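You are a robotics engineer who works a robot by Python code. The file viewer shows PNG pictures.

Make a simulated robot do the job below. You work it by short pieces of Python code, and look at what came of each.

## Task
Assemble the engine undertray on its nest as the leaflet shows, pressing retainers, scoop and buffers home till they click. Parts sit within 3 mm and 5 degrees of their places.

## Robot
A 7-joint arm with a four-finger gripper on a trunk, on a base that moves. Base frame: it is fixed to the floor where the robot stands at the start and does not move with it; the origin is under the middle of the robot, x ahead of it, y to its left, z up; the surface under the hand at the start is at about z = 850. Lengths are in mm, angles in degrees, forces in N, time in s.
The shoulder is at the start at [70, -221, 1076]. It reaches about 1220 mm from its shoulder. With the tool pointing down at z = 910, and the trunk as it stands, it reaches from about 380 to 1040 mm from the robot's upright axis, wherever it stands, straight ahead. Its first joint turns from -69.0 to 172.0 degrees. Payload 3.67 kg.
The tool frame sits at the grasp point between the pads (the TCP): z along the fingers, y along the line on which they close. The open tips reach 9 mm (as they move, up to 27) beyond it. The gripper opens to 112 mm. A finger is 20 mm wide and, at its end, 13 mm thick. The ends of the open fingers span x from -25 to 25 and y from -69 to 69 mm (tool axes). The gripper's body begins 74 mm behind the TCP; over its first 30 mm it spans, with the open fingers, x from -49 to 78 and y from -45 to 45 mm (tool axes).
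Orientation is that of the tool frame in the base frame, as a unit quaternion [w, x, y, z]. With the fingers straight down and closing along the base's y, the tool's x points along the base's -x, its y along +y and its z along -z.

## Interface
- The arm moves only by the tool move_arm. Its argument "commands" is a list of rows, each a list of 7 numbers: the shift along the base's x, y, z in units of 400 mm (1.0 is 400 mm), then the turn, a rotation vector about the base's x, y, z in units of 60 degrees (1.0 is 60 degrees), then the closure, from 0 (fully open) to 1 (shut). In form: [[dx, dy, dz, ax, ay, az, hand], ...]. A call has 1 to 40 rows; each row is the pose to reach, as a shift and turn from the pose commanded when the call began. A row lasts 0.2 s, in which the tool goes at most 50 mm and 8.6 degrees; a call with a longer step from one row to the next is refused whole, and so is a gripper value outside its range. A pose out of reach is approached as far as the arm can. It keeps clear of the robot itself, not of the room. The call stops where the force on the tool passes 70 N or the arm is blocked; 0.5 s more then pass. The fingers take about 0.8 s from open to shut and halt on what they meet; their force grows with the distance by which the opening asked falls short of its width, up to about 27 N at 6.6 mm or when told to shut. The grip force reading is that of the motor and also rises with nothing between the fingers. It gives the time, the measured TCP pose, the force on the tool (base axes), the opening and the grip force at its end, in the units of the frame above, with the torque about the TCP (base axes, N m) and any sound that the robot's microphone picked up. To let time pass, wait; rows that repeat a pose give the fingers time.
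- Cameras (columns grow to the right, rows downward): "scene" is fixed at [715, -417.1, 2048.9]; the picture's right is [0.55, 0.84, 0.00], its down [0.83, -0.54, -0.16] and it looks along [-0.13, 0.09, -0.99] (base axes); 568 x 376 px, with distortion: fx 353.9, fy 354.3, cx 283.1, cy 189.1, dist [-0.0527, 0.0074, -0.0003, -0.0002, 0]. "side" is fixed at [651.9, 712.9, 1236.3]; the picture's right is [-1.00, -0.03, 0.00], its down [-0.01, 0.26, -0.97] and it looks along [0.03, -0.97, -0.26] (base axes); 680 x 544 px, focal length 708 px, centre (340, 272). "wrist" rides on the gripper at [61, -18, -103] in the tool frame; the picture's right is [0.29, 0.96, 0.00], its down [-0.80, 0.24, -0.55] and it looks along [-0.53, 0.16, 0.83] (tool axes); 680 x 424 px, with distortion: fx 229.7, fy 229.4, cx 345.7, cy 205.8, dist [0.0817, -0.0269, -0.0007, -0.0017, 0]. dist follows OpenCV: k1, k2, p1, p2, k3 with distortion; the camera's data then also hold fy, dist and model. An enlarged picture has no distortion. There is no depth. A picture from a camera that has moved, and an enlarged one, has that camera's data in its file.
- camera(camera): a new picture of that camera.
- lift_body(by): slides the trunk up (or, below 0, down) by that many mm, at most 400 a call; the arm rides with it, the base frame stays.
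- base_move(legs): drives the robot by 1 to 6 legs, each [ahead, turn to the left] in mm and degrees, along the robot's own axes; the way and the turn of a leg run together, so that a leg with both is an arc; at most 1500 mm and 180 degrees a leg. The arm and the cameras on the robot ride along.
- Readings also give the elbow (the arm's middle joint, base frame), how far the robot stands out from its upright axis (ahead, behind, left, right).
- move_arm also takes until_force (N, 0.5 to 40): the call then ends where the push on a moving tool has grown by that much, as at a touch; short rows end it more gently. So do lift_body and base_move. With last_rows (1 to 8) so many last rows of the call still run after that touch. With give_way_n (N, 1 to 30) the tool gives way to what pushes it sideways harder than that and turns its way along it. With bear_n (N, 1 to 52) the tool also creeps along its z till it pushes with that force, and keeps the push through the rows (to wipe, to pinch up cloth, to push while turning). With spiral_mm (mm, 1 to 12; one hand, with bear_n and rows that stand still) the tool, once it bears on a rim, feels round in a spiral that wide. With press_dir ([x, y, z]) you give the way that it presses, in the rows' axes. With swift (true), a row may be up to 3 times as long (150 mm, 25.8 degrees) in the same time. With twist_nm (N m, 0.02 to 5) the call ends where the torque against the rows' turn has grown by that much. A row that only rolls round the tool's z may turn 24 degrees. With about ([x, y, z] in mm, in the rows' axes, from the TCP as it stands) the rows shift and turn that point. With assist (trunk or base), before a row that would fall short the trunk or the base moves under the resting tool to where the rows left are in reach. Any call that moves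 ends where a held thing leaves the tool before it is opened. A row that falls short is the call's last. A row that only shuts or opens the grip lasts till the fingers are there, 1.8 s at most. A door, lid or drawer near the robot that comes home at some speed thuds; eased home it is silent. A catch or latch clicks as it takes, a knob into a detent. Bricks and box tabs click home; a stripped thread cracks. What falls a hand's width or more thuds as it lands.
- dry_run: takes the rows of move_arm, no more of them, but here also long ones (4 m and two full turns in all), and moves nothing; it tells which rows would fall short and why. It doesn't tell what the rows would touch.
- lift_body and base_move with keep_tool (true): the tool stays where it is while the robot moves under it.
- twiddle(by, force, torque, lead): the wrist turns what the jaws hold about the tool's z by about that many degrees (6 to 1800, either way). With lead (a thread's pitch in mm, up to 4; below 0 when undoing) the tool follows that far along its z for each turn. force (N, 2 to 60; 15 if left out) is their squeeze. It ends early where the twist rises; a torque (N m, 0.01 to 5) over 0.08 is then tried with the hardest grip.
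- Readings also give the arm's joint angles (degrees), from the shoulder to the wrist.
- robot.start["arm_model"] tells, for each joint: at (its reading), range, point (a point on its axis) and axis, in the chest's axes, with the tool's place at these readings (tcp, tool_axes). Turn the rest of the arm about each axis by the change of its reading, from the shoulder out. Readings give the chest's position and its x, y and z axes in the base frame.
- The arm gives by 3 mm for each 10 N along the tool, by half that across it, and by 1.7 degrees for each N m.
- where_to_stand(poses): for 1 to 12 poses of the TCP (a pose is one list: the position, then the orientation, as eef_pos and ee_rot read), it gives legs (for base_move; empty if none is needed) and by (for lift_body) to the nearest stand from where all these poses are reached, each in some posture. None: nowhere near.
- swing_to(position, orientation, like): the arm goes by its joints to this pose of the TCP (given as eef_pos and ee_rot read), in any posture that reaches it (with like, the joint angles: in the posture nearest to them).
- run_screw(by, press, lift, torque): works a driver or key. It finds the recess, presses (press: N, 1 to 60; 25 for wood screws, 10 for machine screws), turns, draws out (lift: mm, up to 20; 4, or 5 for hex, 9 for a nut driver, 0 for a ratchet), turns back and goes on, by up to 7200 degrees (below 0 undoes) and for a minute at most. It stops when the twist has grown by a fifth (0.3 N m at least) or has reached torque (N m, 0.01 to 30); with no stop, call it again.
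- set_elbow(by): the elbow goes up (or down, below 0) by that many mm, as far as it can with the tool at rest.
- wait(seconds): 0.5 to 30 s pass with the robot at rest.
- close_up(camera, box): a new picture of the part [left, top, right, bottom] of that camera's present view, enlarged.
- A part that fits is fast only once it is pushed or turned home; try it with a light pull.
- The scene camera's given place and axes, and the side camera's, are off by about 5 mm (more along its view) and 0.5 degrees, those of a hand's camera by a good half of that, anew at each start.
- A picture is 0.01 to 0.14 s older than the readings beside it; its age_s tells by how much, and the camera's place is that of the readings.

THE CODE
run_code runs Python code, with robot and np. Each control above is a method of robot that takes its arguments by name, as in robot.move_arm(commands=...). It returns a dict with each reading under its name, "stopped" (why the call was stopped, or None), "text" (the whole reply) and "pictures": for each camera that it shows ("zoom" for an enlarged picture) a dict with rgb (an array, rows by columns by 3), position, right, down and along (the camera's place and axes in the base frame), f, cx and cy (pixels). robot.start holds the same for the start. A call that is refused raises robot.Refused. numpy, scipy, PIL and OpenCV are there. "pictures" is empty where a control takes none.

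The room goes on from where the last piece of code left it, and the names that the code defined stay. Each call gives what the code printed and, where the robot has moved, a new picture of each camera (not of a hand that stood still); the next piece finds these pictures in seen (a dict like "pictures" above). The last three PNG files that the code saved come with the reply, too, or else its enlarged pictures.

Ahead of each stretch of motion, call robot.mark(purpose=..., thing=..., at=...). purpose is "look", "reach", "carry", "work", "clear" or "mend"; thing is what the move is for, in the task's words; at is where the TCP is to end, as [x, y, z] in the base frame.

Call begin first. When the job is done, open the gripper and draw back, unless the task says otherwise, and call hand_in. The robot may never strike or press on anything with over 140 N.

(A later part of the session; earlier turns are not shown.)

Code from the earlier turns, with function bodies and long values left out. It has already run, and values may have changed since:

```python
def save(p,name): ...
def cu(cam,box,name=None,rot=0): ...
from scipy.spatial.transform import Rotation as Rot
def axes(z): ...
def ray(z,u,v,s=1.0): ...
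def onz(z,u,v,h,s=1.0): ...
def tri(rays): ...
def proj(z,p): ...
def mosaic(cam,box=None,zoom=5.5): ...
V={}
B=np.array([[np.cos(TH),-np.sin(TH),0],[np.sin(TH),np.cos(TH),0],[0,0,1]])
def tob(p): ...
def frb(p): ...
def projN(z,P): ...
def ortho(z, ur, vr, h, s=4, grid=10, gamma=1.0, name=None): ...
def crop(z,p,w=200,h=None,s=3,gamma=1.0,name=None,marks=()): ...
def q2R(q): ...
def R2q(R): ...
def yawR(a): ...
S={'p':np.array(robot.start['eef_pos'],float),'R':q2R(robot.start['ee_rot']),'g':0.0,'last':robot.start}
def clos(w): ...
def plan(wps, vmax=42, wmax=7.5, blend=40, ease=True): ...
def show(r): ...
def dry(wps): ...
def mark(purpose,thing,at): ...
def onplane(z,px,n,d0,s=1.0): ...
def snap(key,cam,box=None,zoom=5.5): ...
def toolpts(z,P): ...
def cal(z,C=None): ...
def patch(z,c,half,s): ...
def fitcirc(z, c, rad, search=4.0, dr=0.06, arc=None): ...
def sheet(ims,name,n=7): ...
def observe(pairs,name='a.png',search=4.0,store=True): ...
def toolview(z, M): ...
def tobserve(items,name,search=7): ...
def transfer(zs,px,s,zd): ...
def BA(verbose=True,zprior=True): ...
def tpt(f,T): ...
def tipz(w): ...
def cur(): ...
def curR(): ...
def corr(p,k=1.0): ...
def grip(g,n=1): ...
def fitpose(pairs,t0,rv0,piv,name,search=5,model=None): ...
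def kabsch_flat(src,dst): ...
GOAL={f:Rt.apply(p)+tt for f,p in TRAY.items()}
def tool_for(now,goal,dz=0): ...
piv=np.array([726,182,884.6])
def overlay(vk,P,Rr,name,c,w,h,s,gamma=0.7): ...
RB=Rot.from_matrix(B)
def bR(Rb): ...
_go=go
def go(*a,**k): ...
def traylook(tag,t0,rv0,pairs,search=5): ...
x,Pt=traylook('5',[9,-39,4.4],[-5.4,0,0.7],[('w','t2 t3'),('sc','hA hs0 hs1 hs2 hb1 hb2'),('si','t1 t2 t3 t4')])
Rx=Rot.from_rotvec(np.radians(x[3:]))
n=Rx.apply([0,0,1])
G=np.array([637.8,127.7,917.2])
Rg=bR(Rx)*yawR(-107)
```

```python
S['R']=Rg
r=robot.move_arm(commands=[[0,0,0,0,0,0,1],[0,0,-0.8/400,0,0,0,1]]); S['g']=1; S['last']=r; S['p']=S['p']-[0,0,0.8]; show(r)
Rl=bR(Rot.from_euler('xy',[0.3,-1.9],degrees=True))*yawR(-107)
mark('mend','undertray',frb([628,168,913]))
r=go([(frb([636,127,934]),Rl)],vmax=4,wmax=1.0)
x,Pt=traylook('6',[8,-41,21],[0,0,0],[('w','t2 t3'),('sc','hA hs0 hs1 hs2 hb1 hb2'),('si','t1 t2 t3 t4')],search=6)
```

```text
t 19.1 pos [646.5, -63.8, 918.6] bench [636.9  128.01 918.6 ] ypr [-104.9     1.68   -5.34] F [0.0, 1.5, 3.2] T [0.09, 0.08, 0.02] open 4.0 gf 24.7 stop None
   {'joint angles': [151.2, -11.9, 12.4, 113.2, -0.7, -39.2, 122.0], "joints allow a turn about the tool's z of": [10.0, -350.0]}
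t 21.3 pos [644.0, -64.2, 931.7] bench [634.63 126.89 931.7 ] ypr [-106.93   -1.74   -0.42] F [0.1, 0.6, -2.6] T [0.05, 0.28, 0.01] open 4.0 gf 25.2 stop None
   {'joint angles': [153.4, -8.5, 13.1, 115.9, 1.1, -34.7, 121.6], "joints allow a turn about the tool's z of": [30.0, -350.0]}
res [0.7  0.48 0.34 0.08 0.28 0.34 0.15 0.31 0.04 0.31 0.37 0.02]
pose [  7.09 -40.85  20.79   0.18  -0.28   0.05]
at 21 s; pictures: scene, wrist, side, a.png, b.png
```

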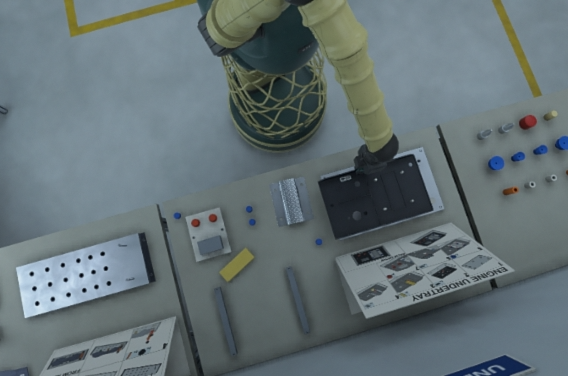

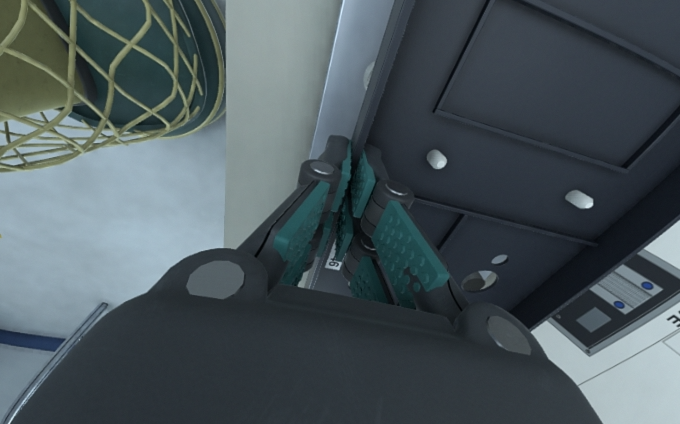

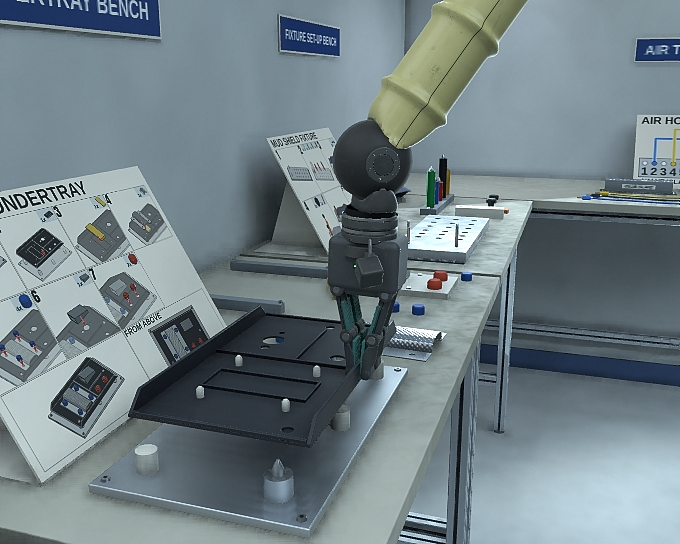

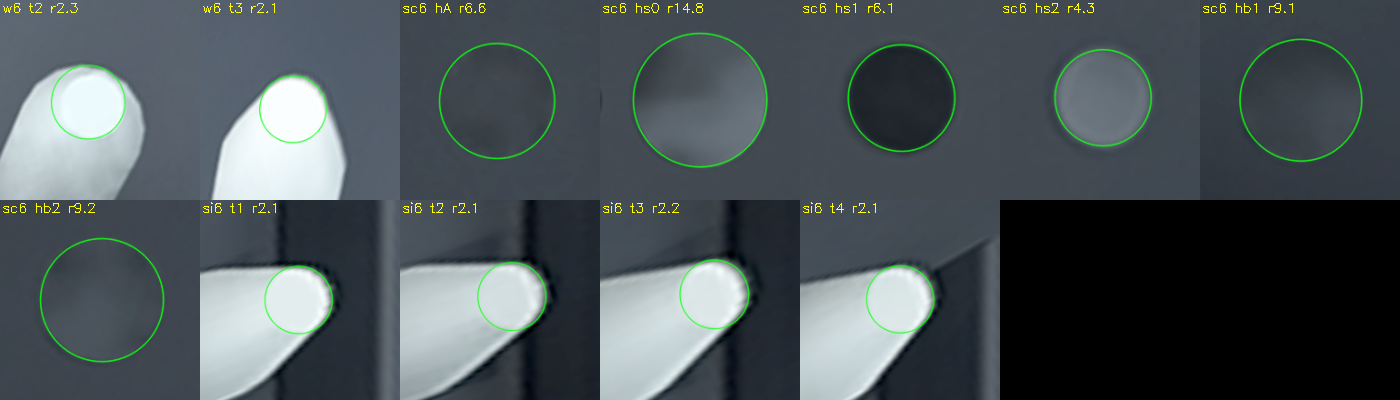

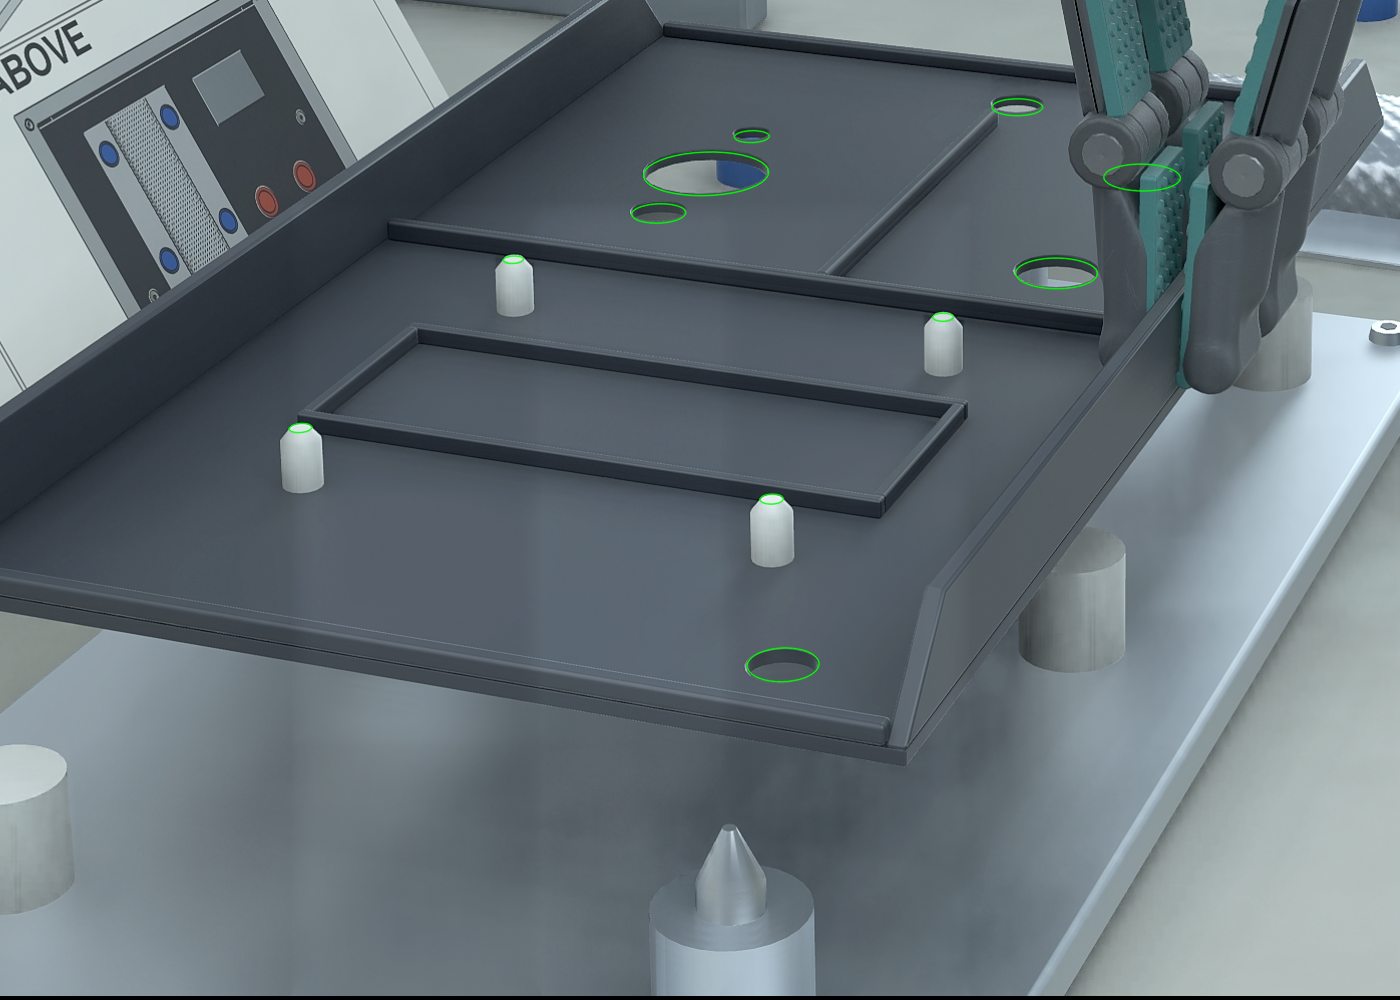

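```python
p0=S['p']+frb([-7.1,40.85,0]); aim=tob(cur())+[-7.1,40.85,-20.8]
r=go([(p0-[0,0,1],),(p0-[0,0,9.5],)],vmax=7,blend=5)
e=tob(cur())-aim; print(e)
x,Pt=traylook('7',e,[0,0,0],[('w','t2 t3'),('sc','hs0 hs1 hs2 hb1 hb2'),('si','t1 t2 t3 t4')],search=4)
```

```text
t 23.3 pos [648.9, -22.9, 922.4] bench [627.24 167.82 922.4 ] ypr [-107.     -1.92   -0.29] F [-0.1, -0.3, -3.3] T [0.07, 0.31, -0.01] open 4.0 gf 24.9 stop None
   {'joint angles': [152.2, -11.6, 15.3, 113.7, 3.3, -34.8, 123.2], "joints allow a turn about the tool's z of": [10.0, -350.0]}
[-0.29  0.08 11.5 ]
res [1.07 0.9  0.04 0.24 0.35 0.3  0.22 0.08 1.38 1.42 0.04]
pose [ 0.49 -0.1  10.81  1.13 -0.3   0.  ]
at 23 s; pictures: scene, wrist, side, a.png, b.png
```

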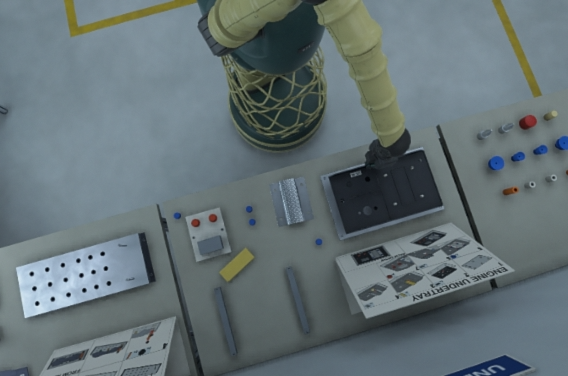

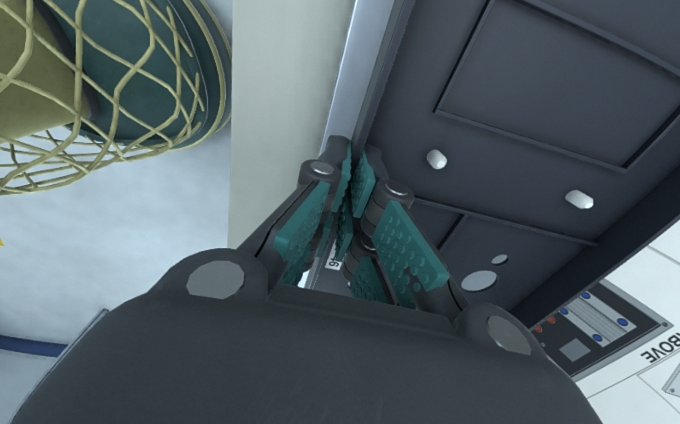

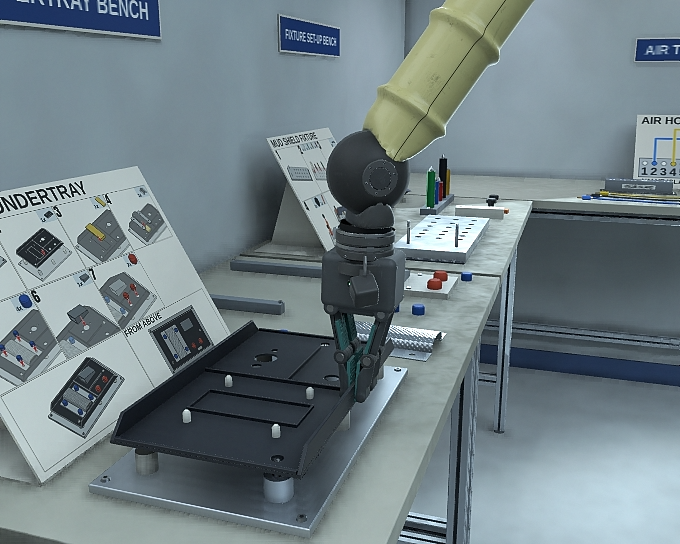

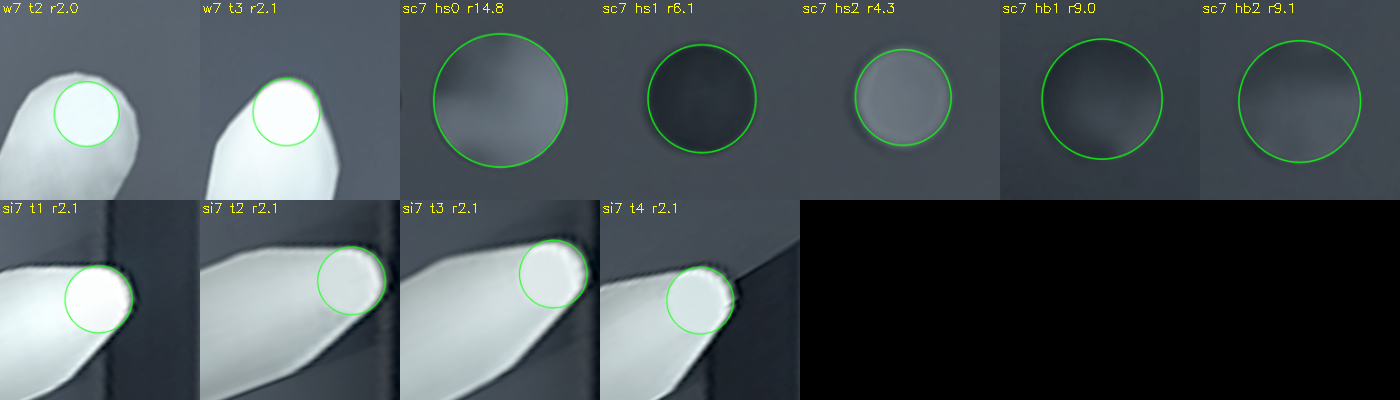

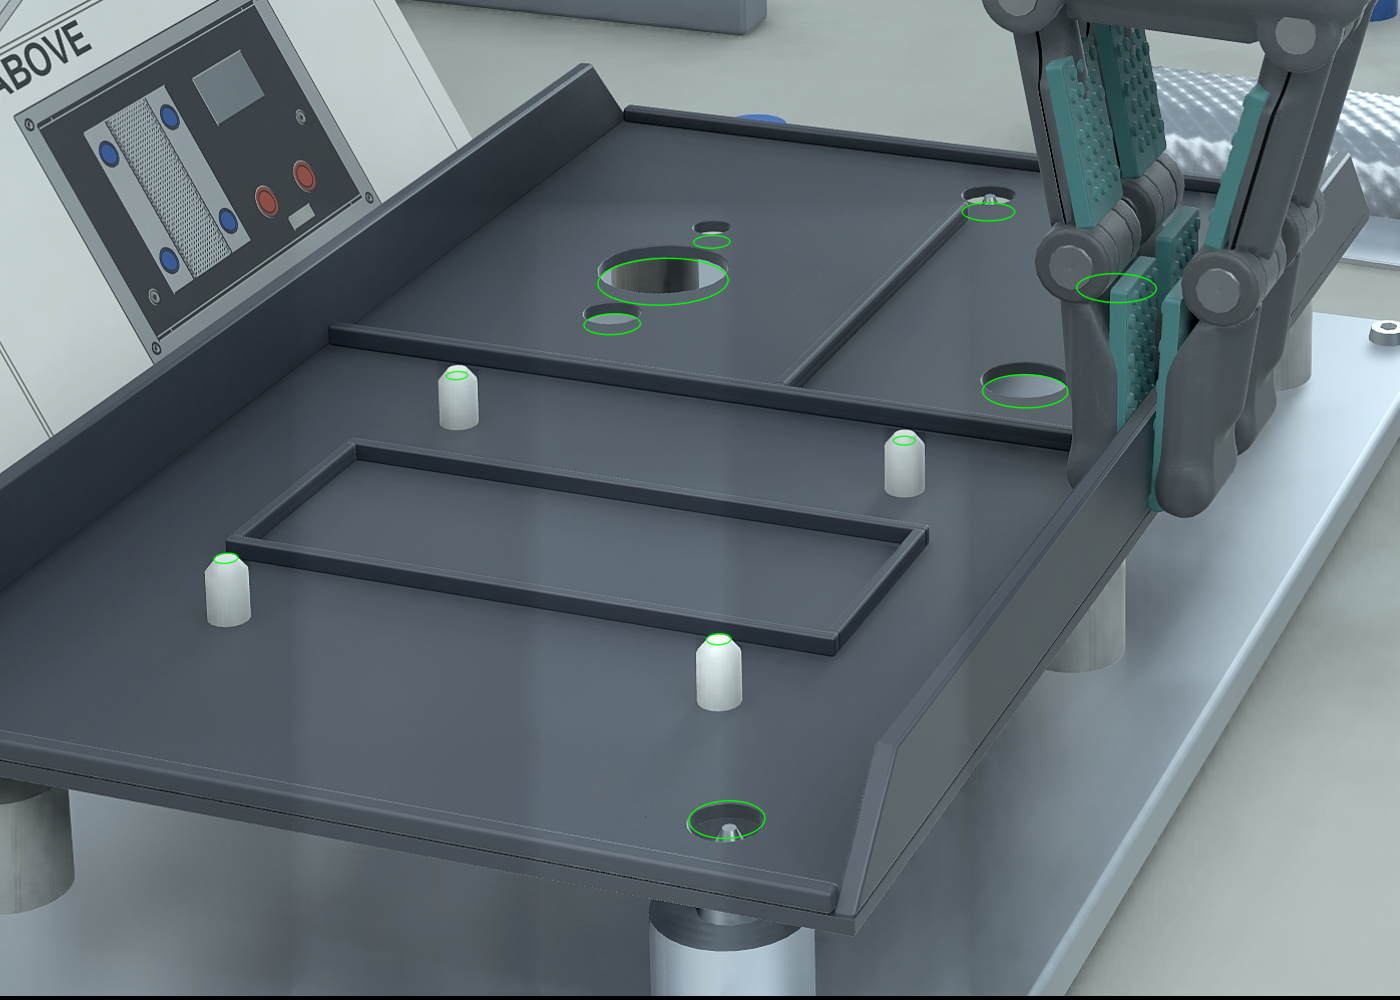

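```python
r=go([(S['p']-[0,0,13],)],vmax=3,until_force=6)
if cur()[2]<913:
    mark('clear','undertray',cur()+[0,0,45])
    r=go([(S['p']+[0,0,0.5],None,clos(14)),(S['p']+[0,0,3],None,clos(24))],vmax=1.2,blend=0,ease=False)
    snap('si8','side',[120,310,400,490])
    overlay('si8',GOAL,Rot.identity(),'b.png',[720,200,880],1500,1000,1.0)
a=ortho(cal(V['sc0']),(770,880),(-430,-290),860,s=7,grid=5)
b=ortho(cal(V['w2']),(770,880),(-430,-290),860,s=7,grid=5)
c=ortho(cal(V['si0']),(770,880),(-430,-290),860,s=7,grid=5)
d=ortho(cal(V['w0']),(770,880),(-430,-290),860,s=7,grid=5)
sheet([a,b,c,d],'a.png',2)
```

```text
t 25.0 pos [647.3, -22.8, 911.5] bench [625.68 167.45 911.5 ] ypr [-106.93   -2.08   -0.31] F [-1.1, -0.6, 1.3] T [0.09, 0.31, 0.03] open 4.0 gf 24.6 stop None
   {'joint angles': [151.0, -11.5, 15.5, 113.8, 2.1, -33.6, 124.3], "joints allow a turn about the tool's z of": [10.0, -350.0]}
t 25.9 pos [648.5, -23.3, 913.1] bench [626.98 167.32 913.1 ] ypr [-106.84   -2.06   -0.47] F [0.0, -0.1, 0.1] T [-0.01, 0.02, 0.01] open 23.9 gf 0.0 stop None
   {'joint angles': [151.2, -11.5, 15.5, 113.8, 2.2, -33.7, 124.3], "joints allow a turn about the tool's z of": [10.0, -350.0]}
at 26 s; pictures: scene, wrist, side, b.png, a.png
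```

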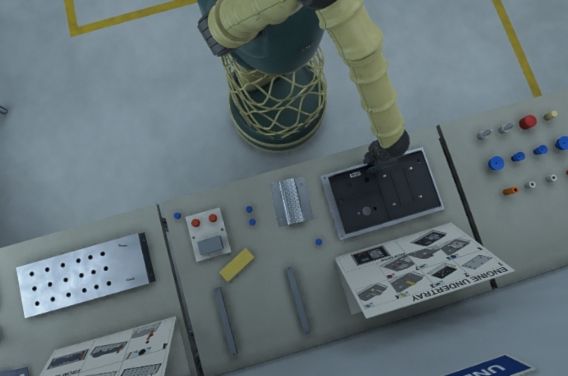

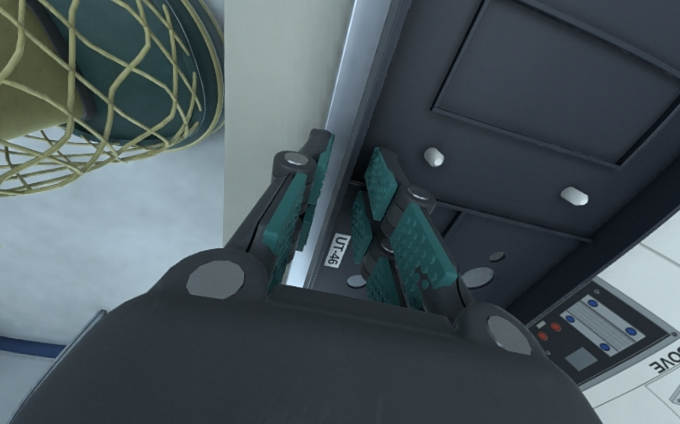

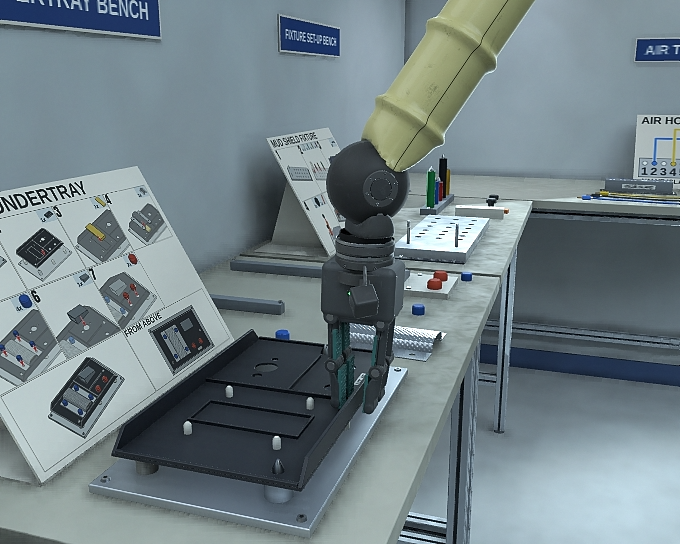

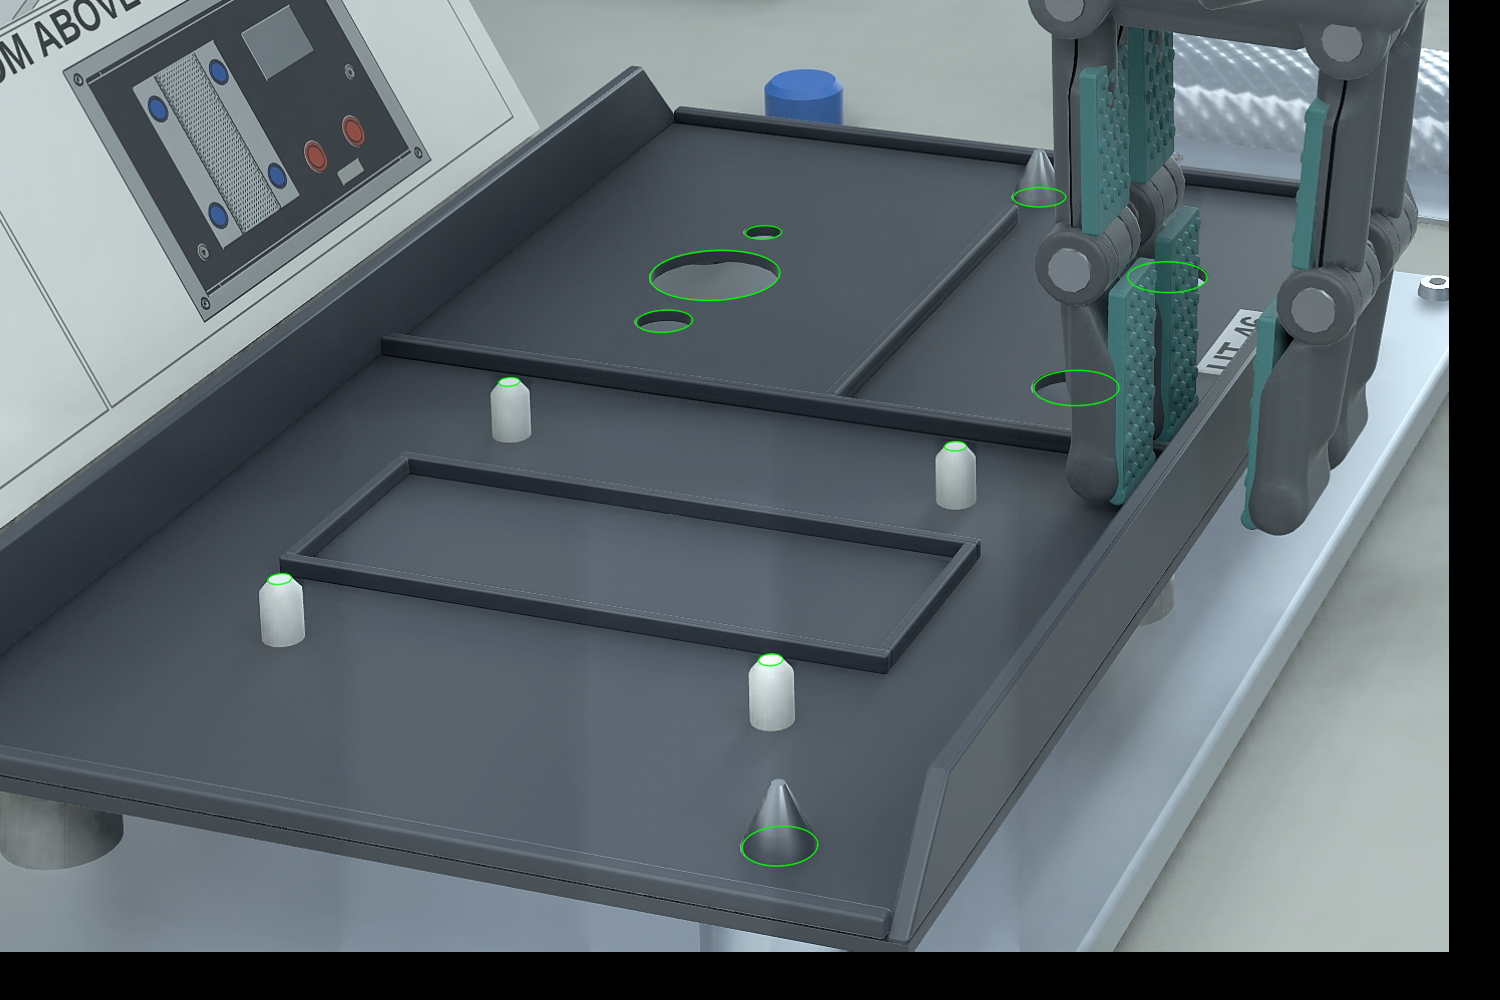

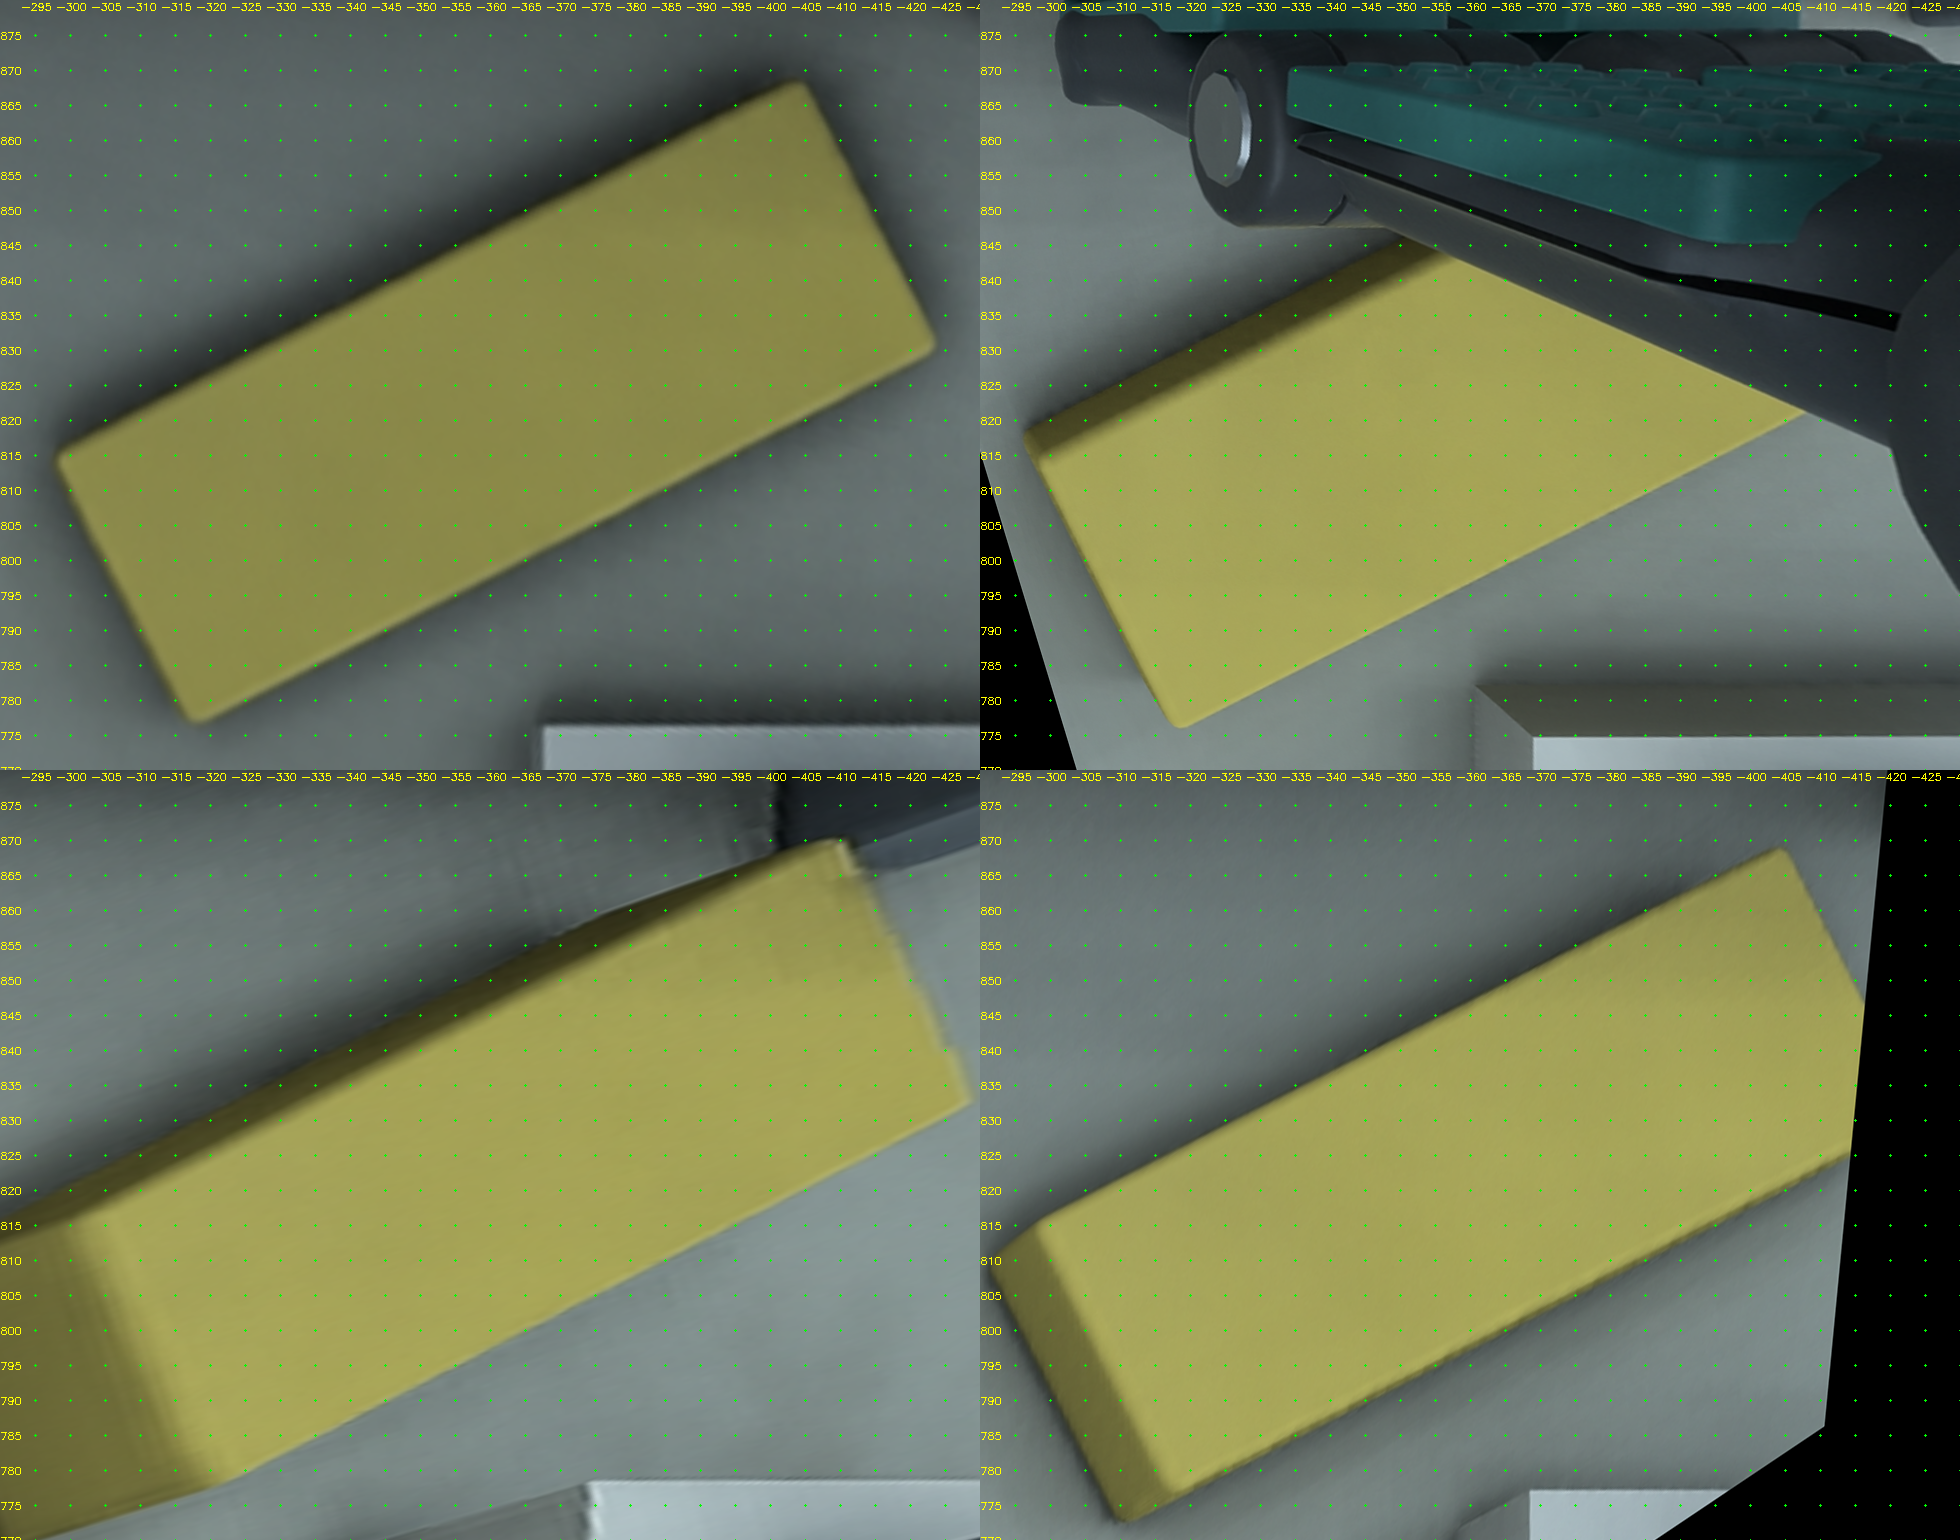

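```python
PADc=np.array([822.9,-360.85,862])
mark('reach','yellow pad',frb([822.9,-360.85,882]))
r=go([(S['p']+[0,0,35],),(frb([640,130,985]),yawR(-104)),(frb([822.9,-360.85,965]),yawR(-80.1),clos(52)),(frb([822.9,-360.85,897]),)],blend=45)
snap('w9','wrist',[200,0,520,300],4); snap('sc9','scene',[315,140,455,245]); snap('si9','side',[120,310,400,490])
a=ortho(cal(V['w9']),(770,880),(-430,-290),862,s=7,grid=5,name='a.png')
b=ortho(cal(V['sc9']),(655,797),(185,305),888.5,s=7,grid=5,gamma=0.7)
c=ortho(cal(V['si9']),(655,797),(185,305),888.5,s=7,grid=5,gamma=0.7)
sheet([b,c],'b.png',2)
```

```text
t 30.6 pos [681.7, -586.3, 895.8] bench [ 823.33 -361.37  895.8 ] ypr [-80.43  -0.31   0.19] F [-0.3, 0.2, 0.9] T [0.01, -0.01, 0.01] open 52.0 gf 0.1 stop None
   {'joint angles': [149.4, 33.0, -13.0, 98.1, -28.6, -45.5, 71.6], "joints allow a turn about the tool's z of": [170.0, -270.0]}
at 31 s; pictures: scene, wrist, side, a.png, b.png
```

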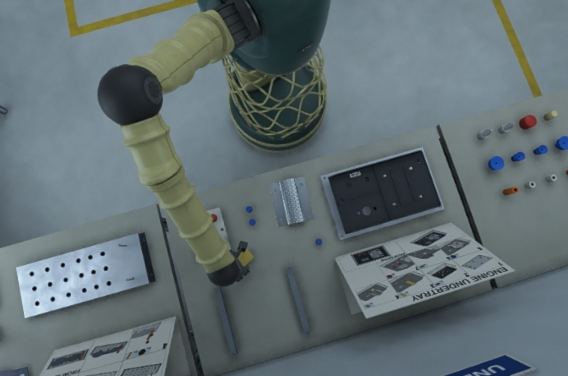

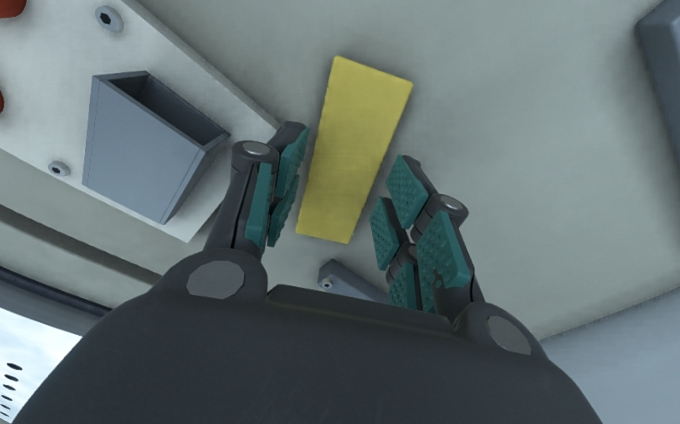

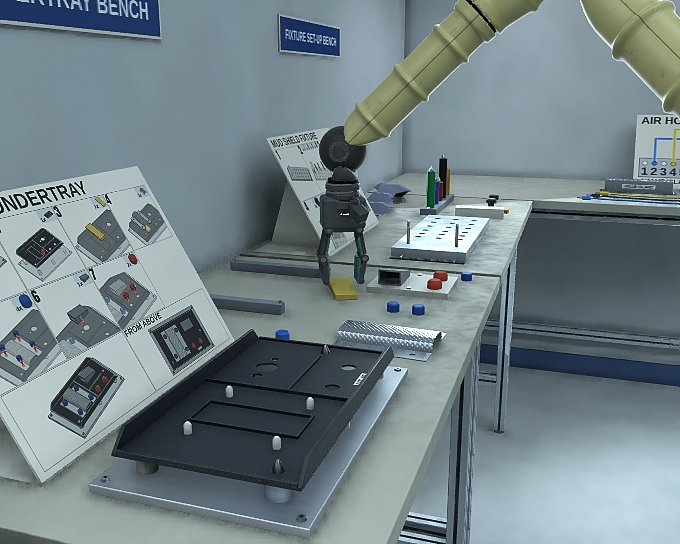

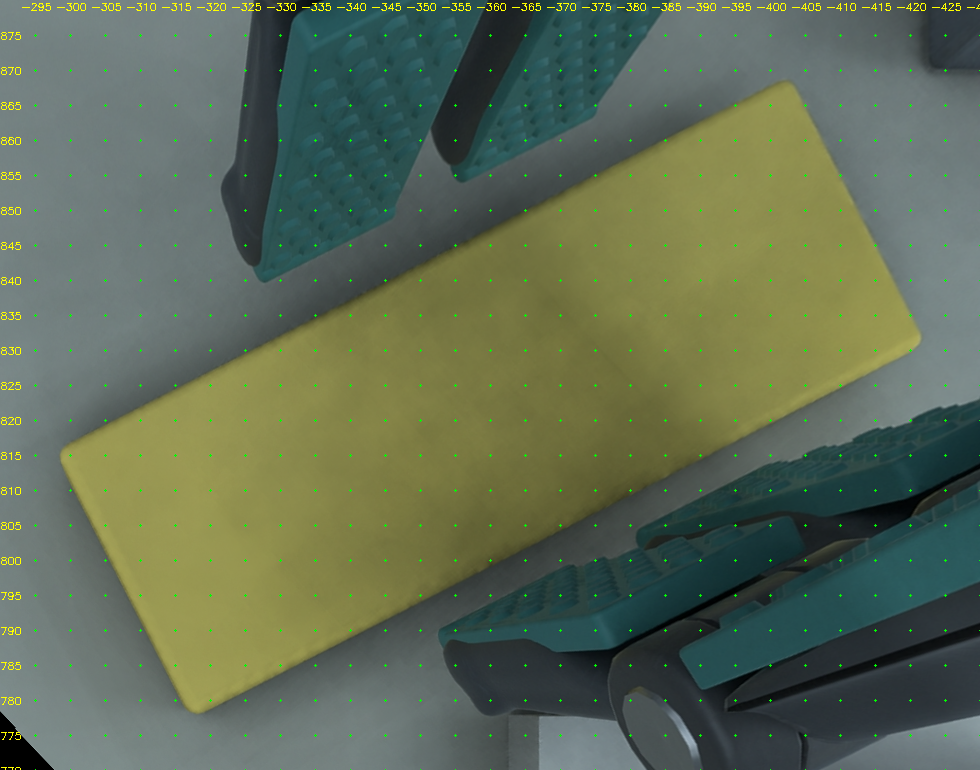

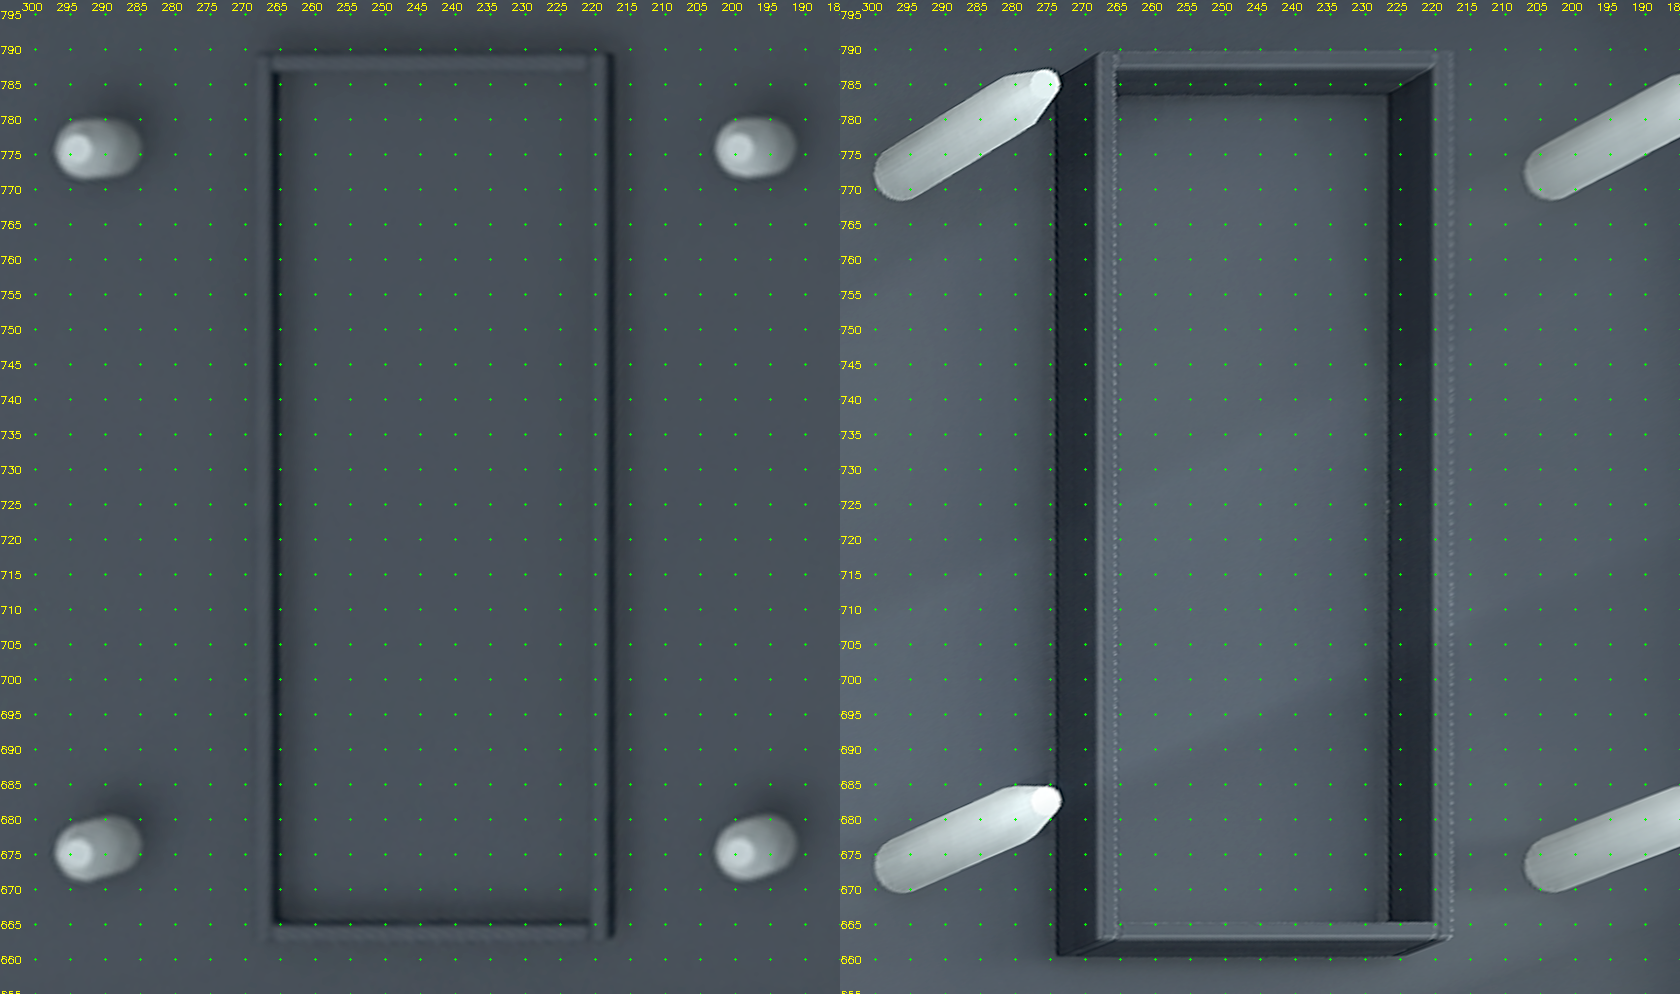

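```python
def corrR(Rwant): return Rwant*(curR().inv()*S['R'])
r=go([(corr(frb([824.0,-361,881.3])),corrR(yawR(-80.1)))],vmax=8)
r=grip(clos(36),2)
ppad=cur(); Rpad=curR()
mark('carry','yellow pad',frb([726,243.4,917.3]))
r=go([(S['p']+[0,0,85],),(frb([760,-110,975]),yawR(-55)),(frb([726,243.4,970]),yawR(-17)),(frb([726,243.4,927]),)],vmax=34,blend=50)
snap('w10','wrist',[220,0,520,300],4); snap('si10','side',[150,340,350,470])
a=ortho(cal(V['w10']),(645,807),(185,305),888.5,s=6,grid=5,gamma=0.7)
b=ortho(cal(V['w10']),(645,807),(185,305),cur()[2]-ppad[2]+859.6,s=6,grid=5,gamma=0.7)
sheet([a,b],'a.png',2)
crop(V['si10'],frb([726,243,900]),1000,640,1.4,0.7,'b.png');
```

```text
t 32.6 pos [681.7, -585.7, 881.8] bench [ 823.16 -360.8   881.8 ] ypr [-79.93   0.32  -0.03] F [-0.2, 0.8, -0.3] T [-0.02, 0.0, 0.0] open 52.0 gf 0.0 stop None
   {'joint angles': [148.0, 33.6, -12.3, 97.9, -29.6, -45.2, 71.9], "joints allow a turn about the tool's z of": [170.0, -270.0]}
t 33.7 pos [681.3, -585.7, 882.3] bench [ 822.77 -360.91  882.3 ] ypr [-79.86   0.48  -0.04] F [-0.5, 0.0, 1.7] T [-0.02, -0.02, 0.0] open 44.0 gf 26.9 stop None
   {'mean force': [0.13, 0.01, 0.35], 'joint angles': [148.1, 33.6, -12.3, 97.9, -29.6, -45.2, 71.9], "joints allow a turn about the tool's z of": [170.0, -270.0]}
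t 39.2 pos [763.1, 21.3, 926.7] bench [723.53 243.48 926.7 ] ypr [-17.25  -0.13   0.1 ] F [-0.4, 0.0, -0.3] T [-0.02, 0.0, 0.0] open 44.0 gf 26.6 stop None
   {'joint angles': [136.0, 1.9, 30.1, 93.7, -28.6, -50.5, 57.7], "joints allow a turn about the tool's z of": [90.0, -250.0]}
at 39 s; pictures: scene, wrist, side, a.png, b.png
```

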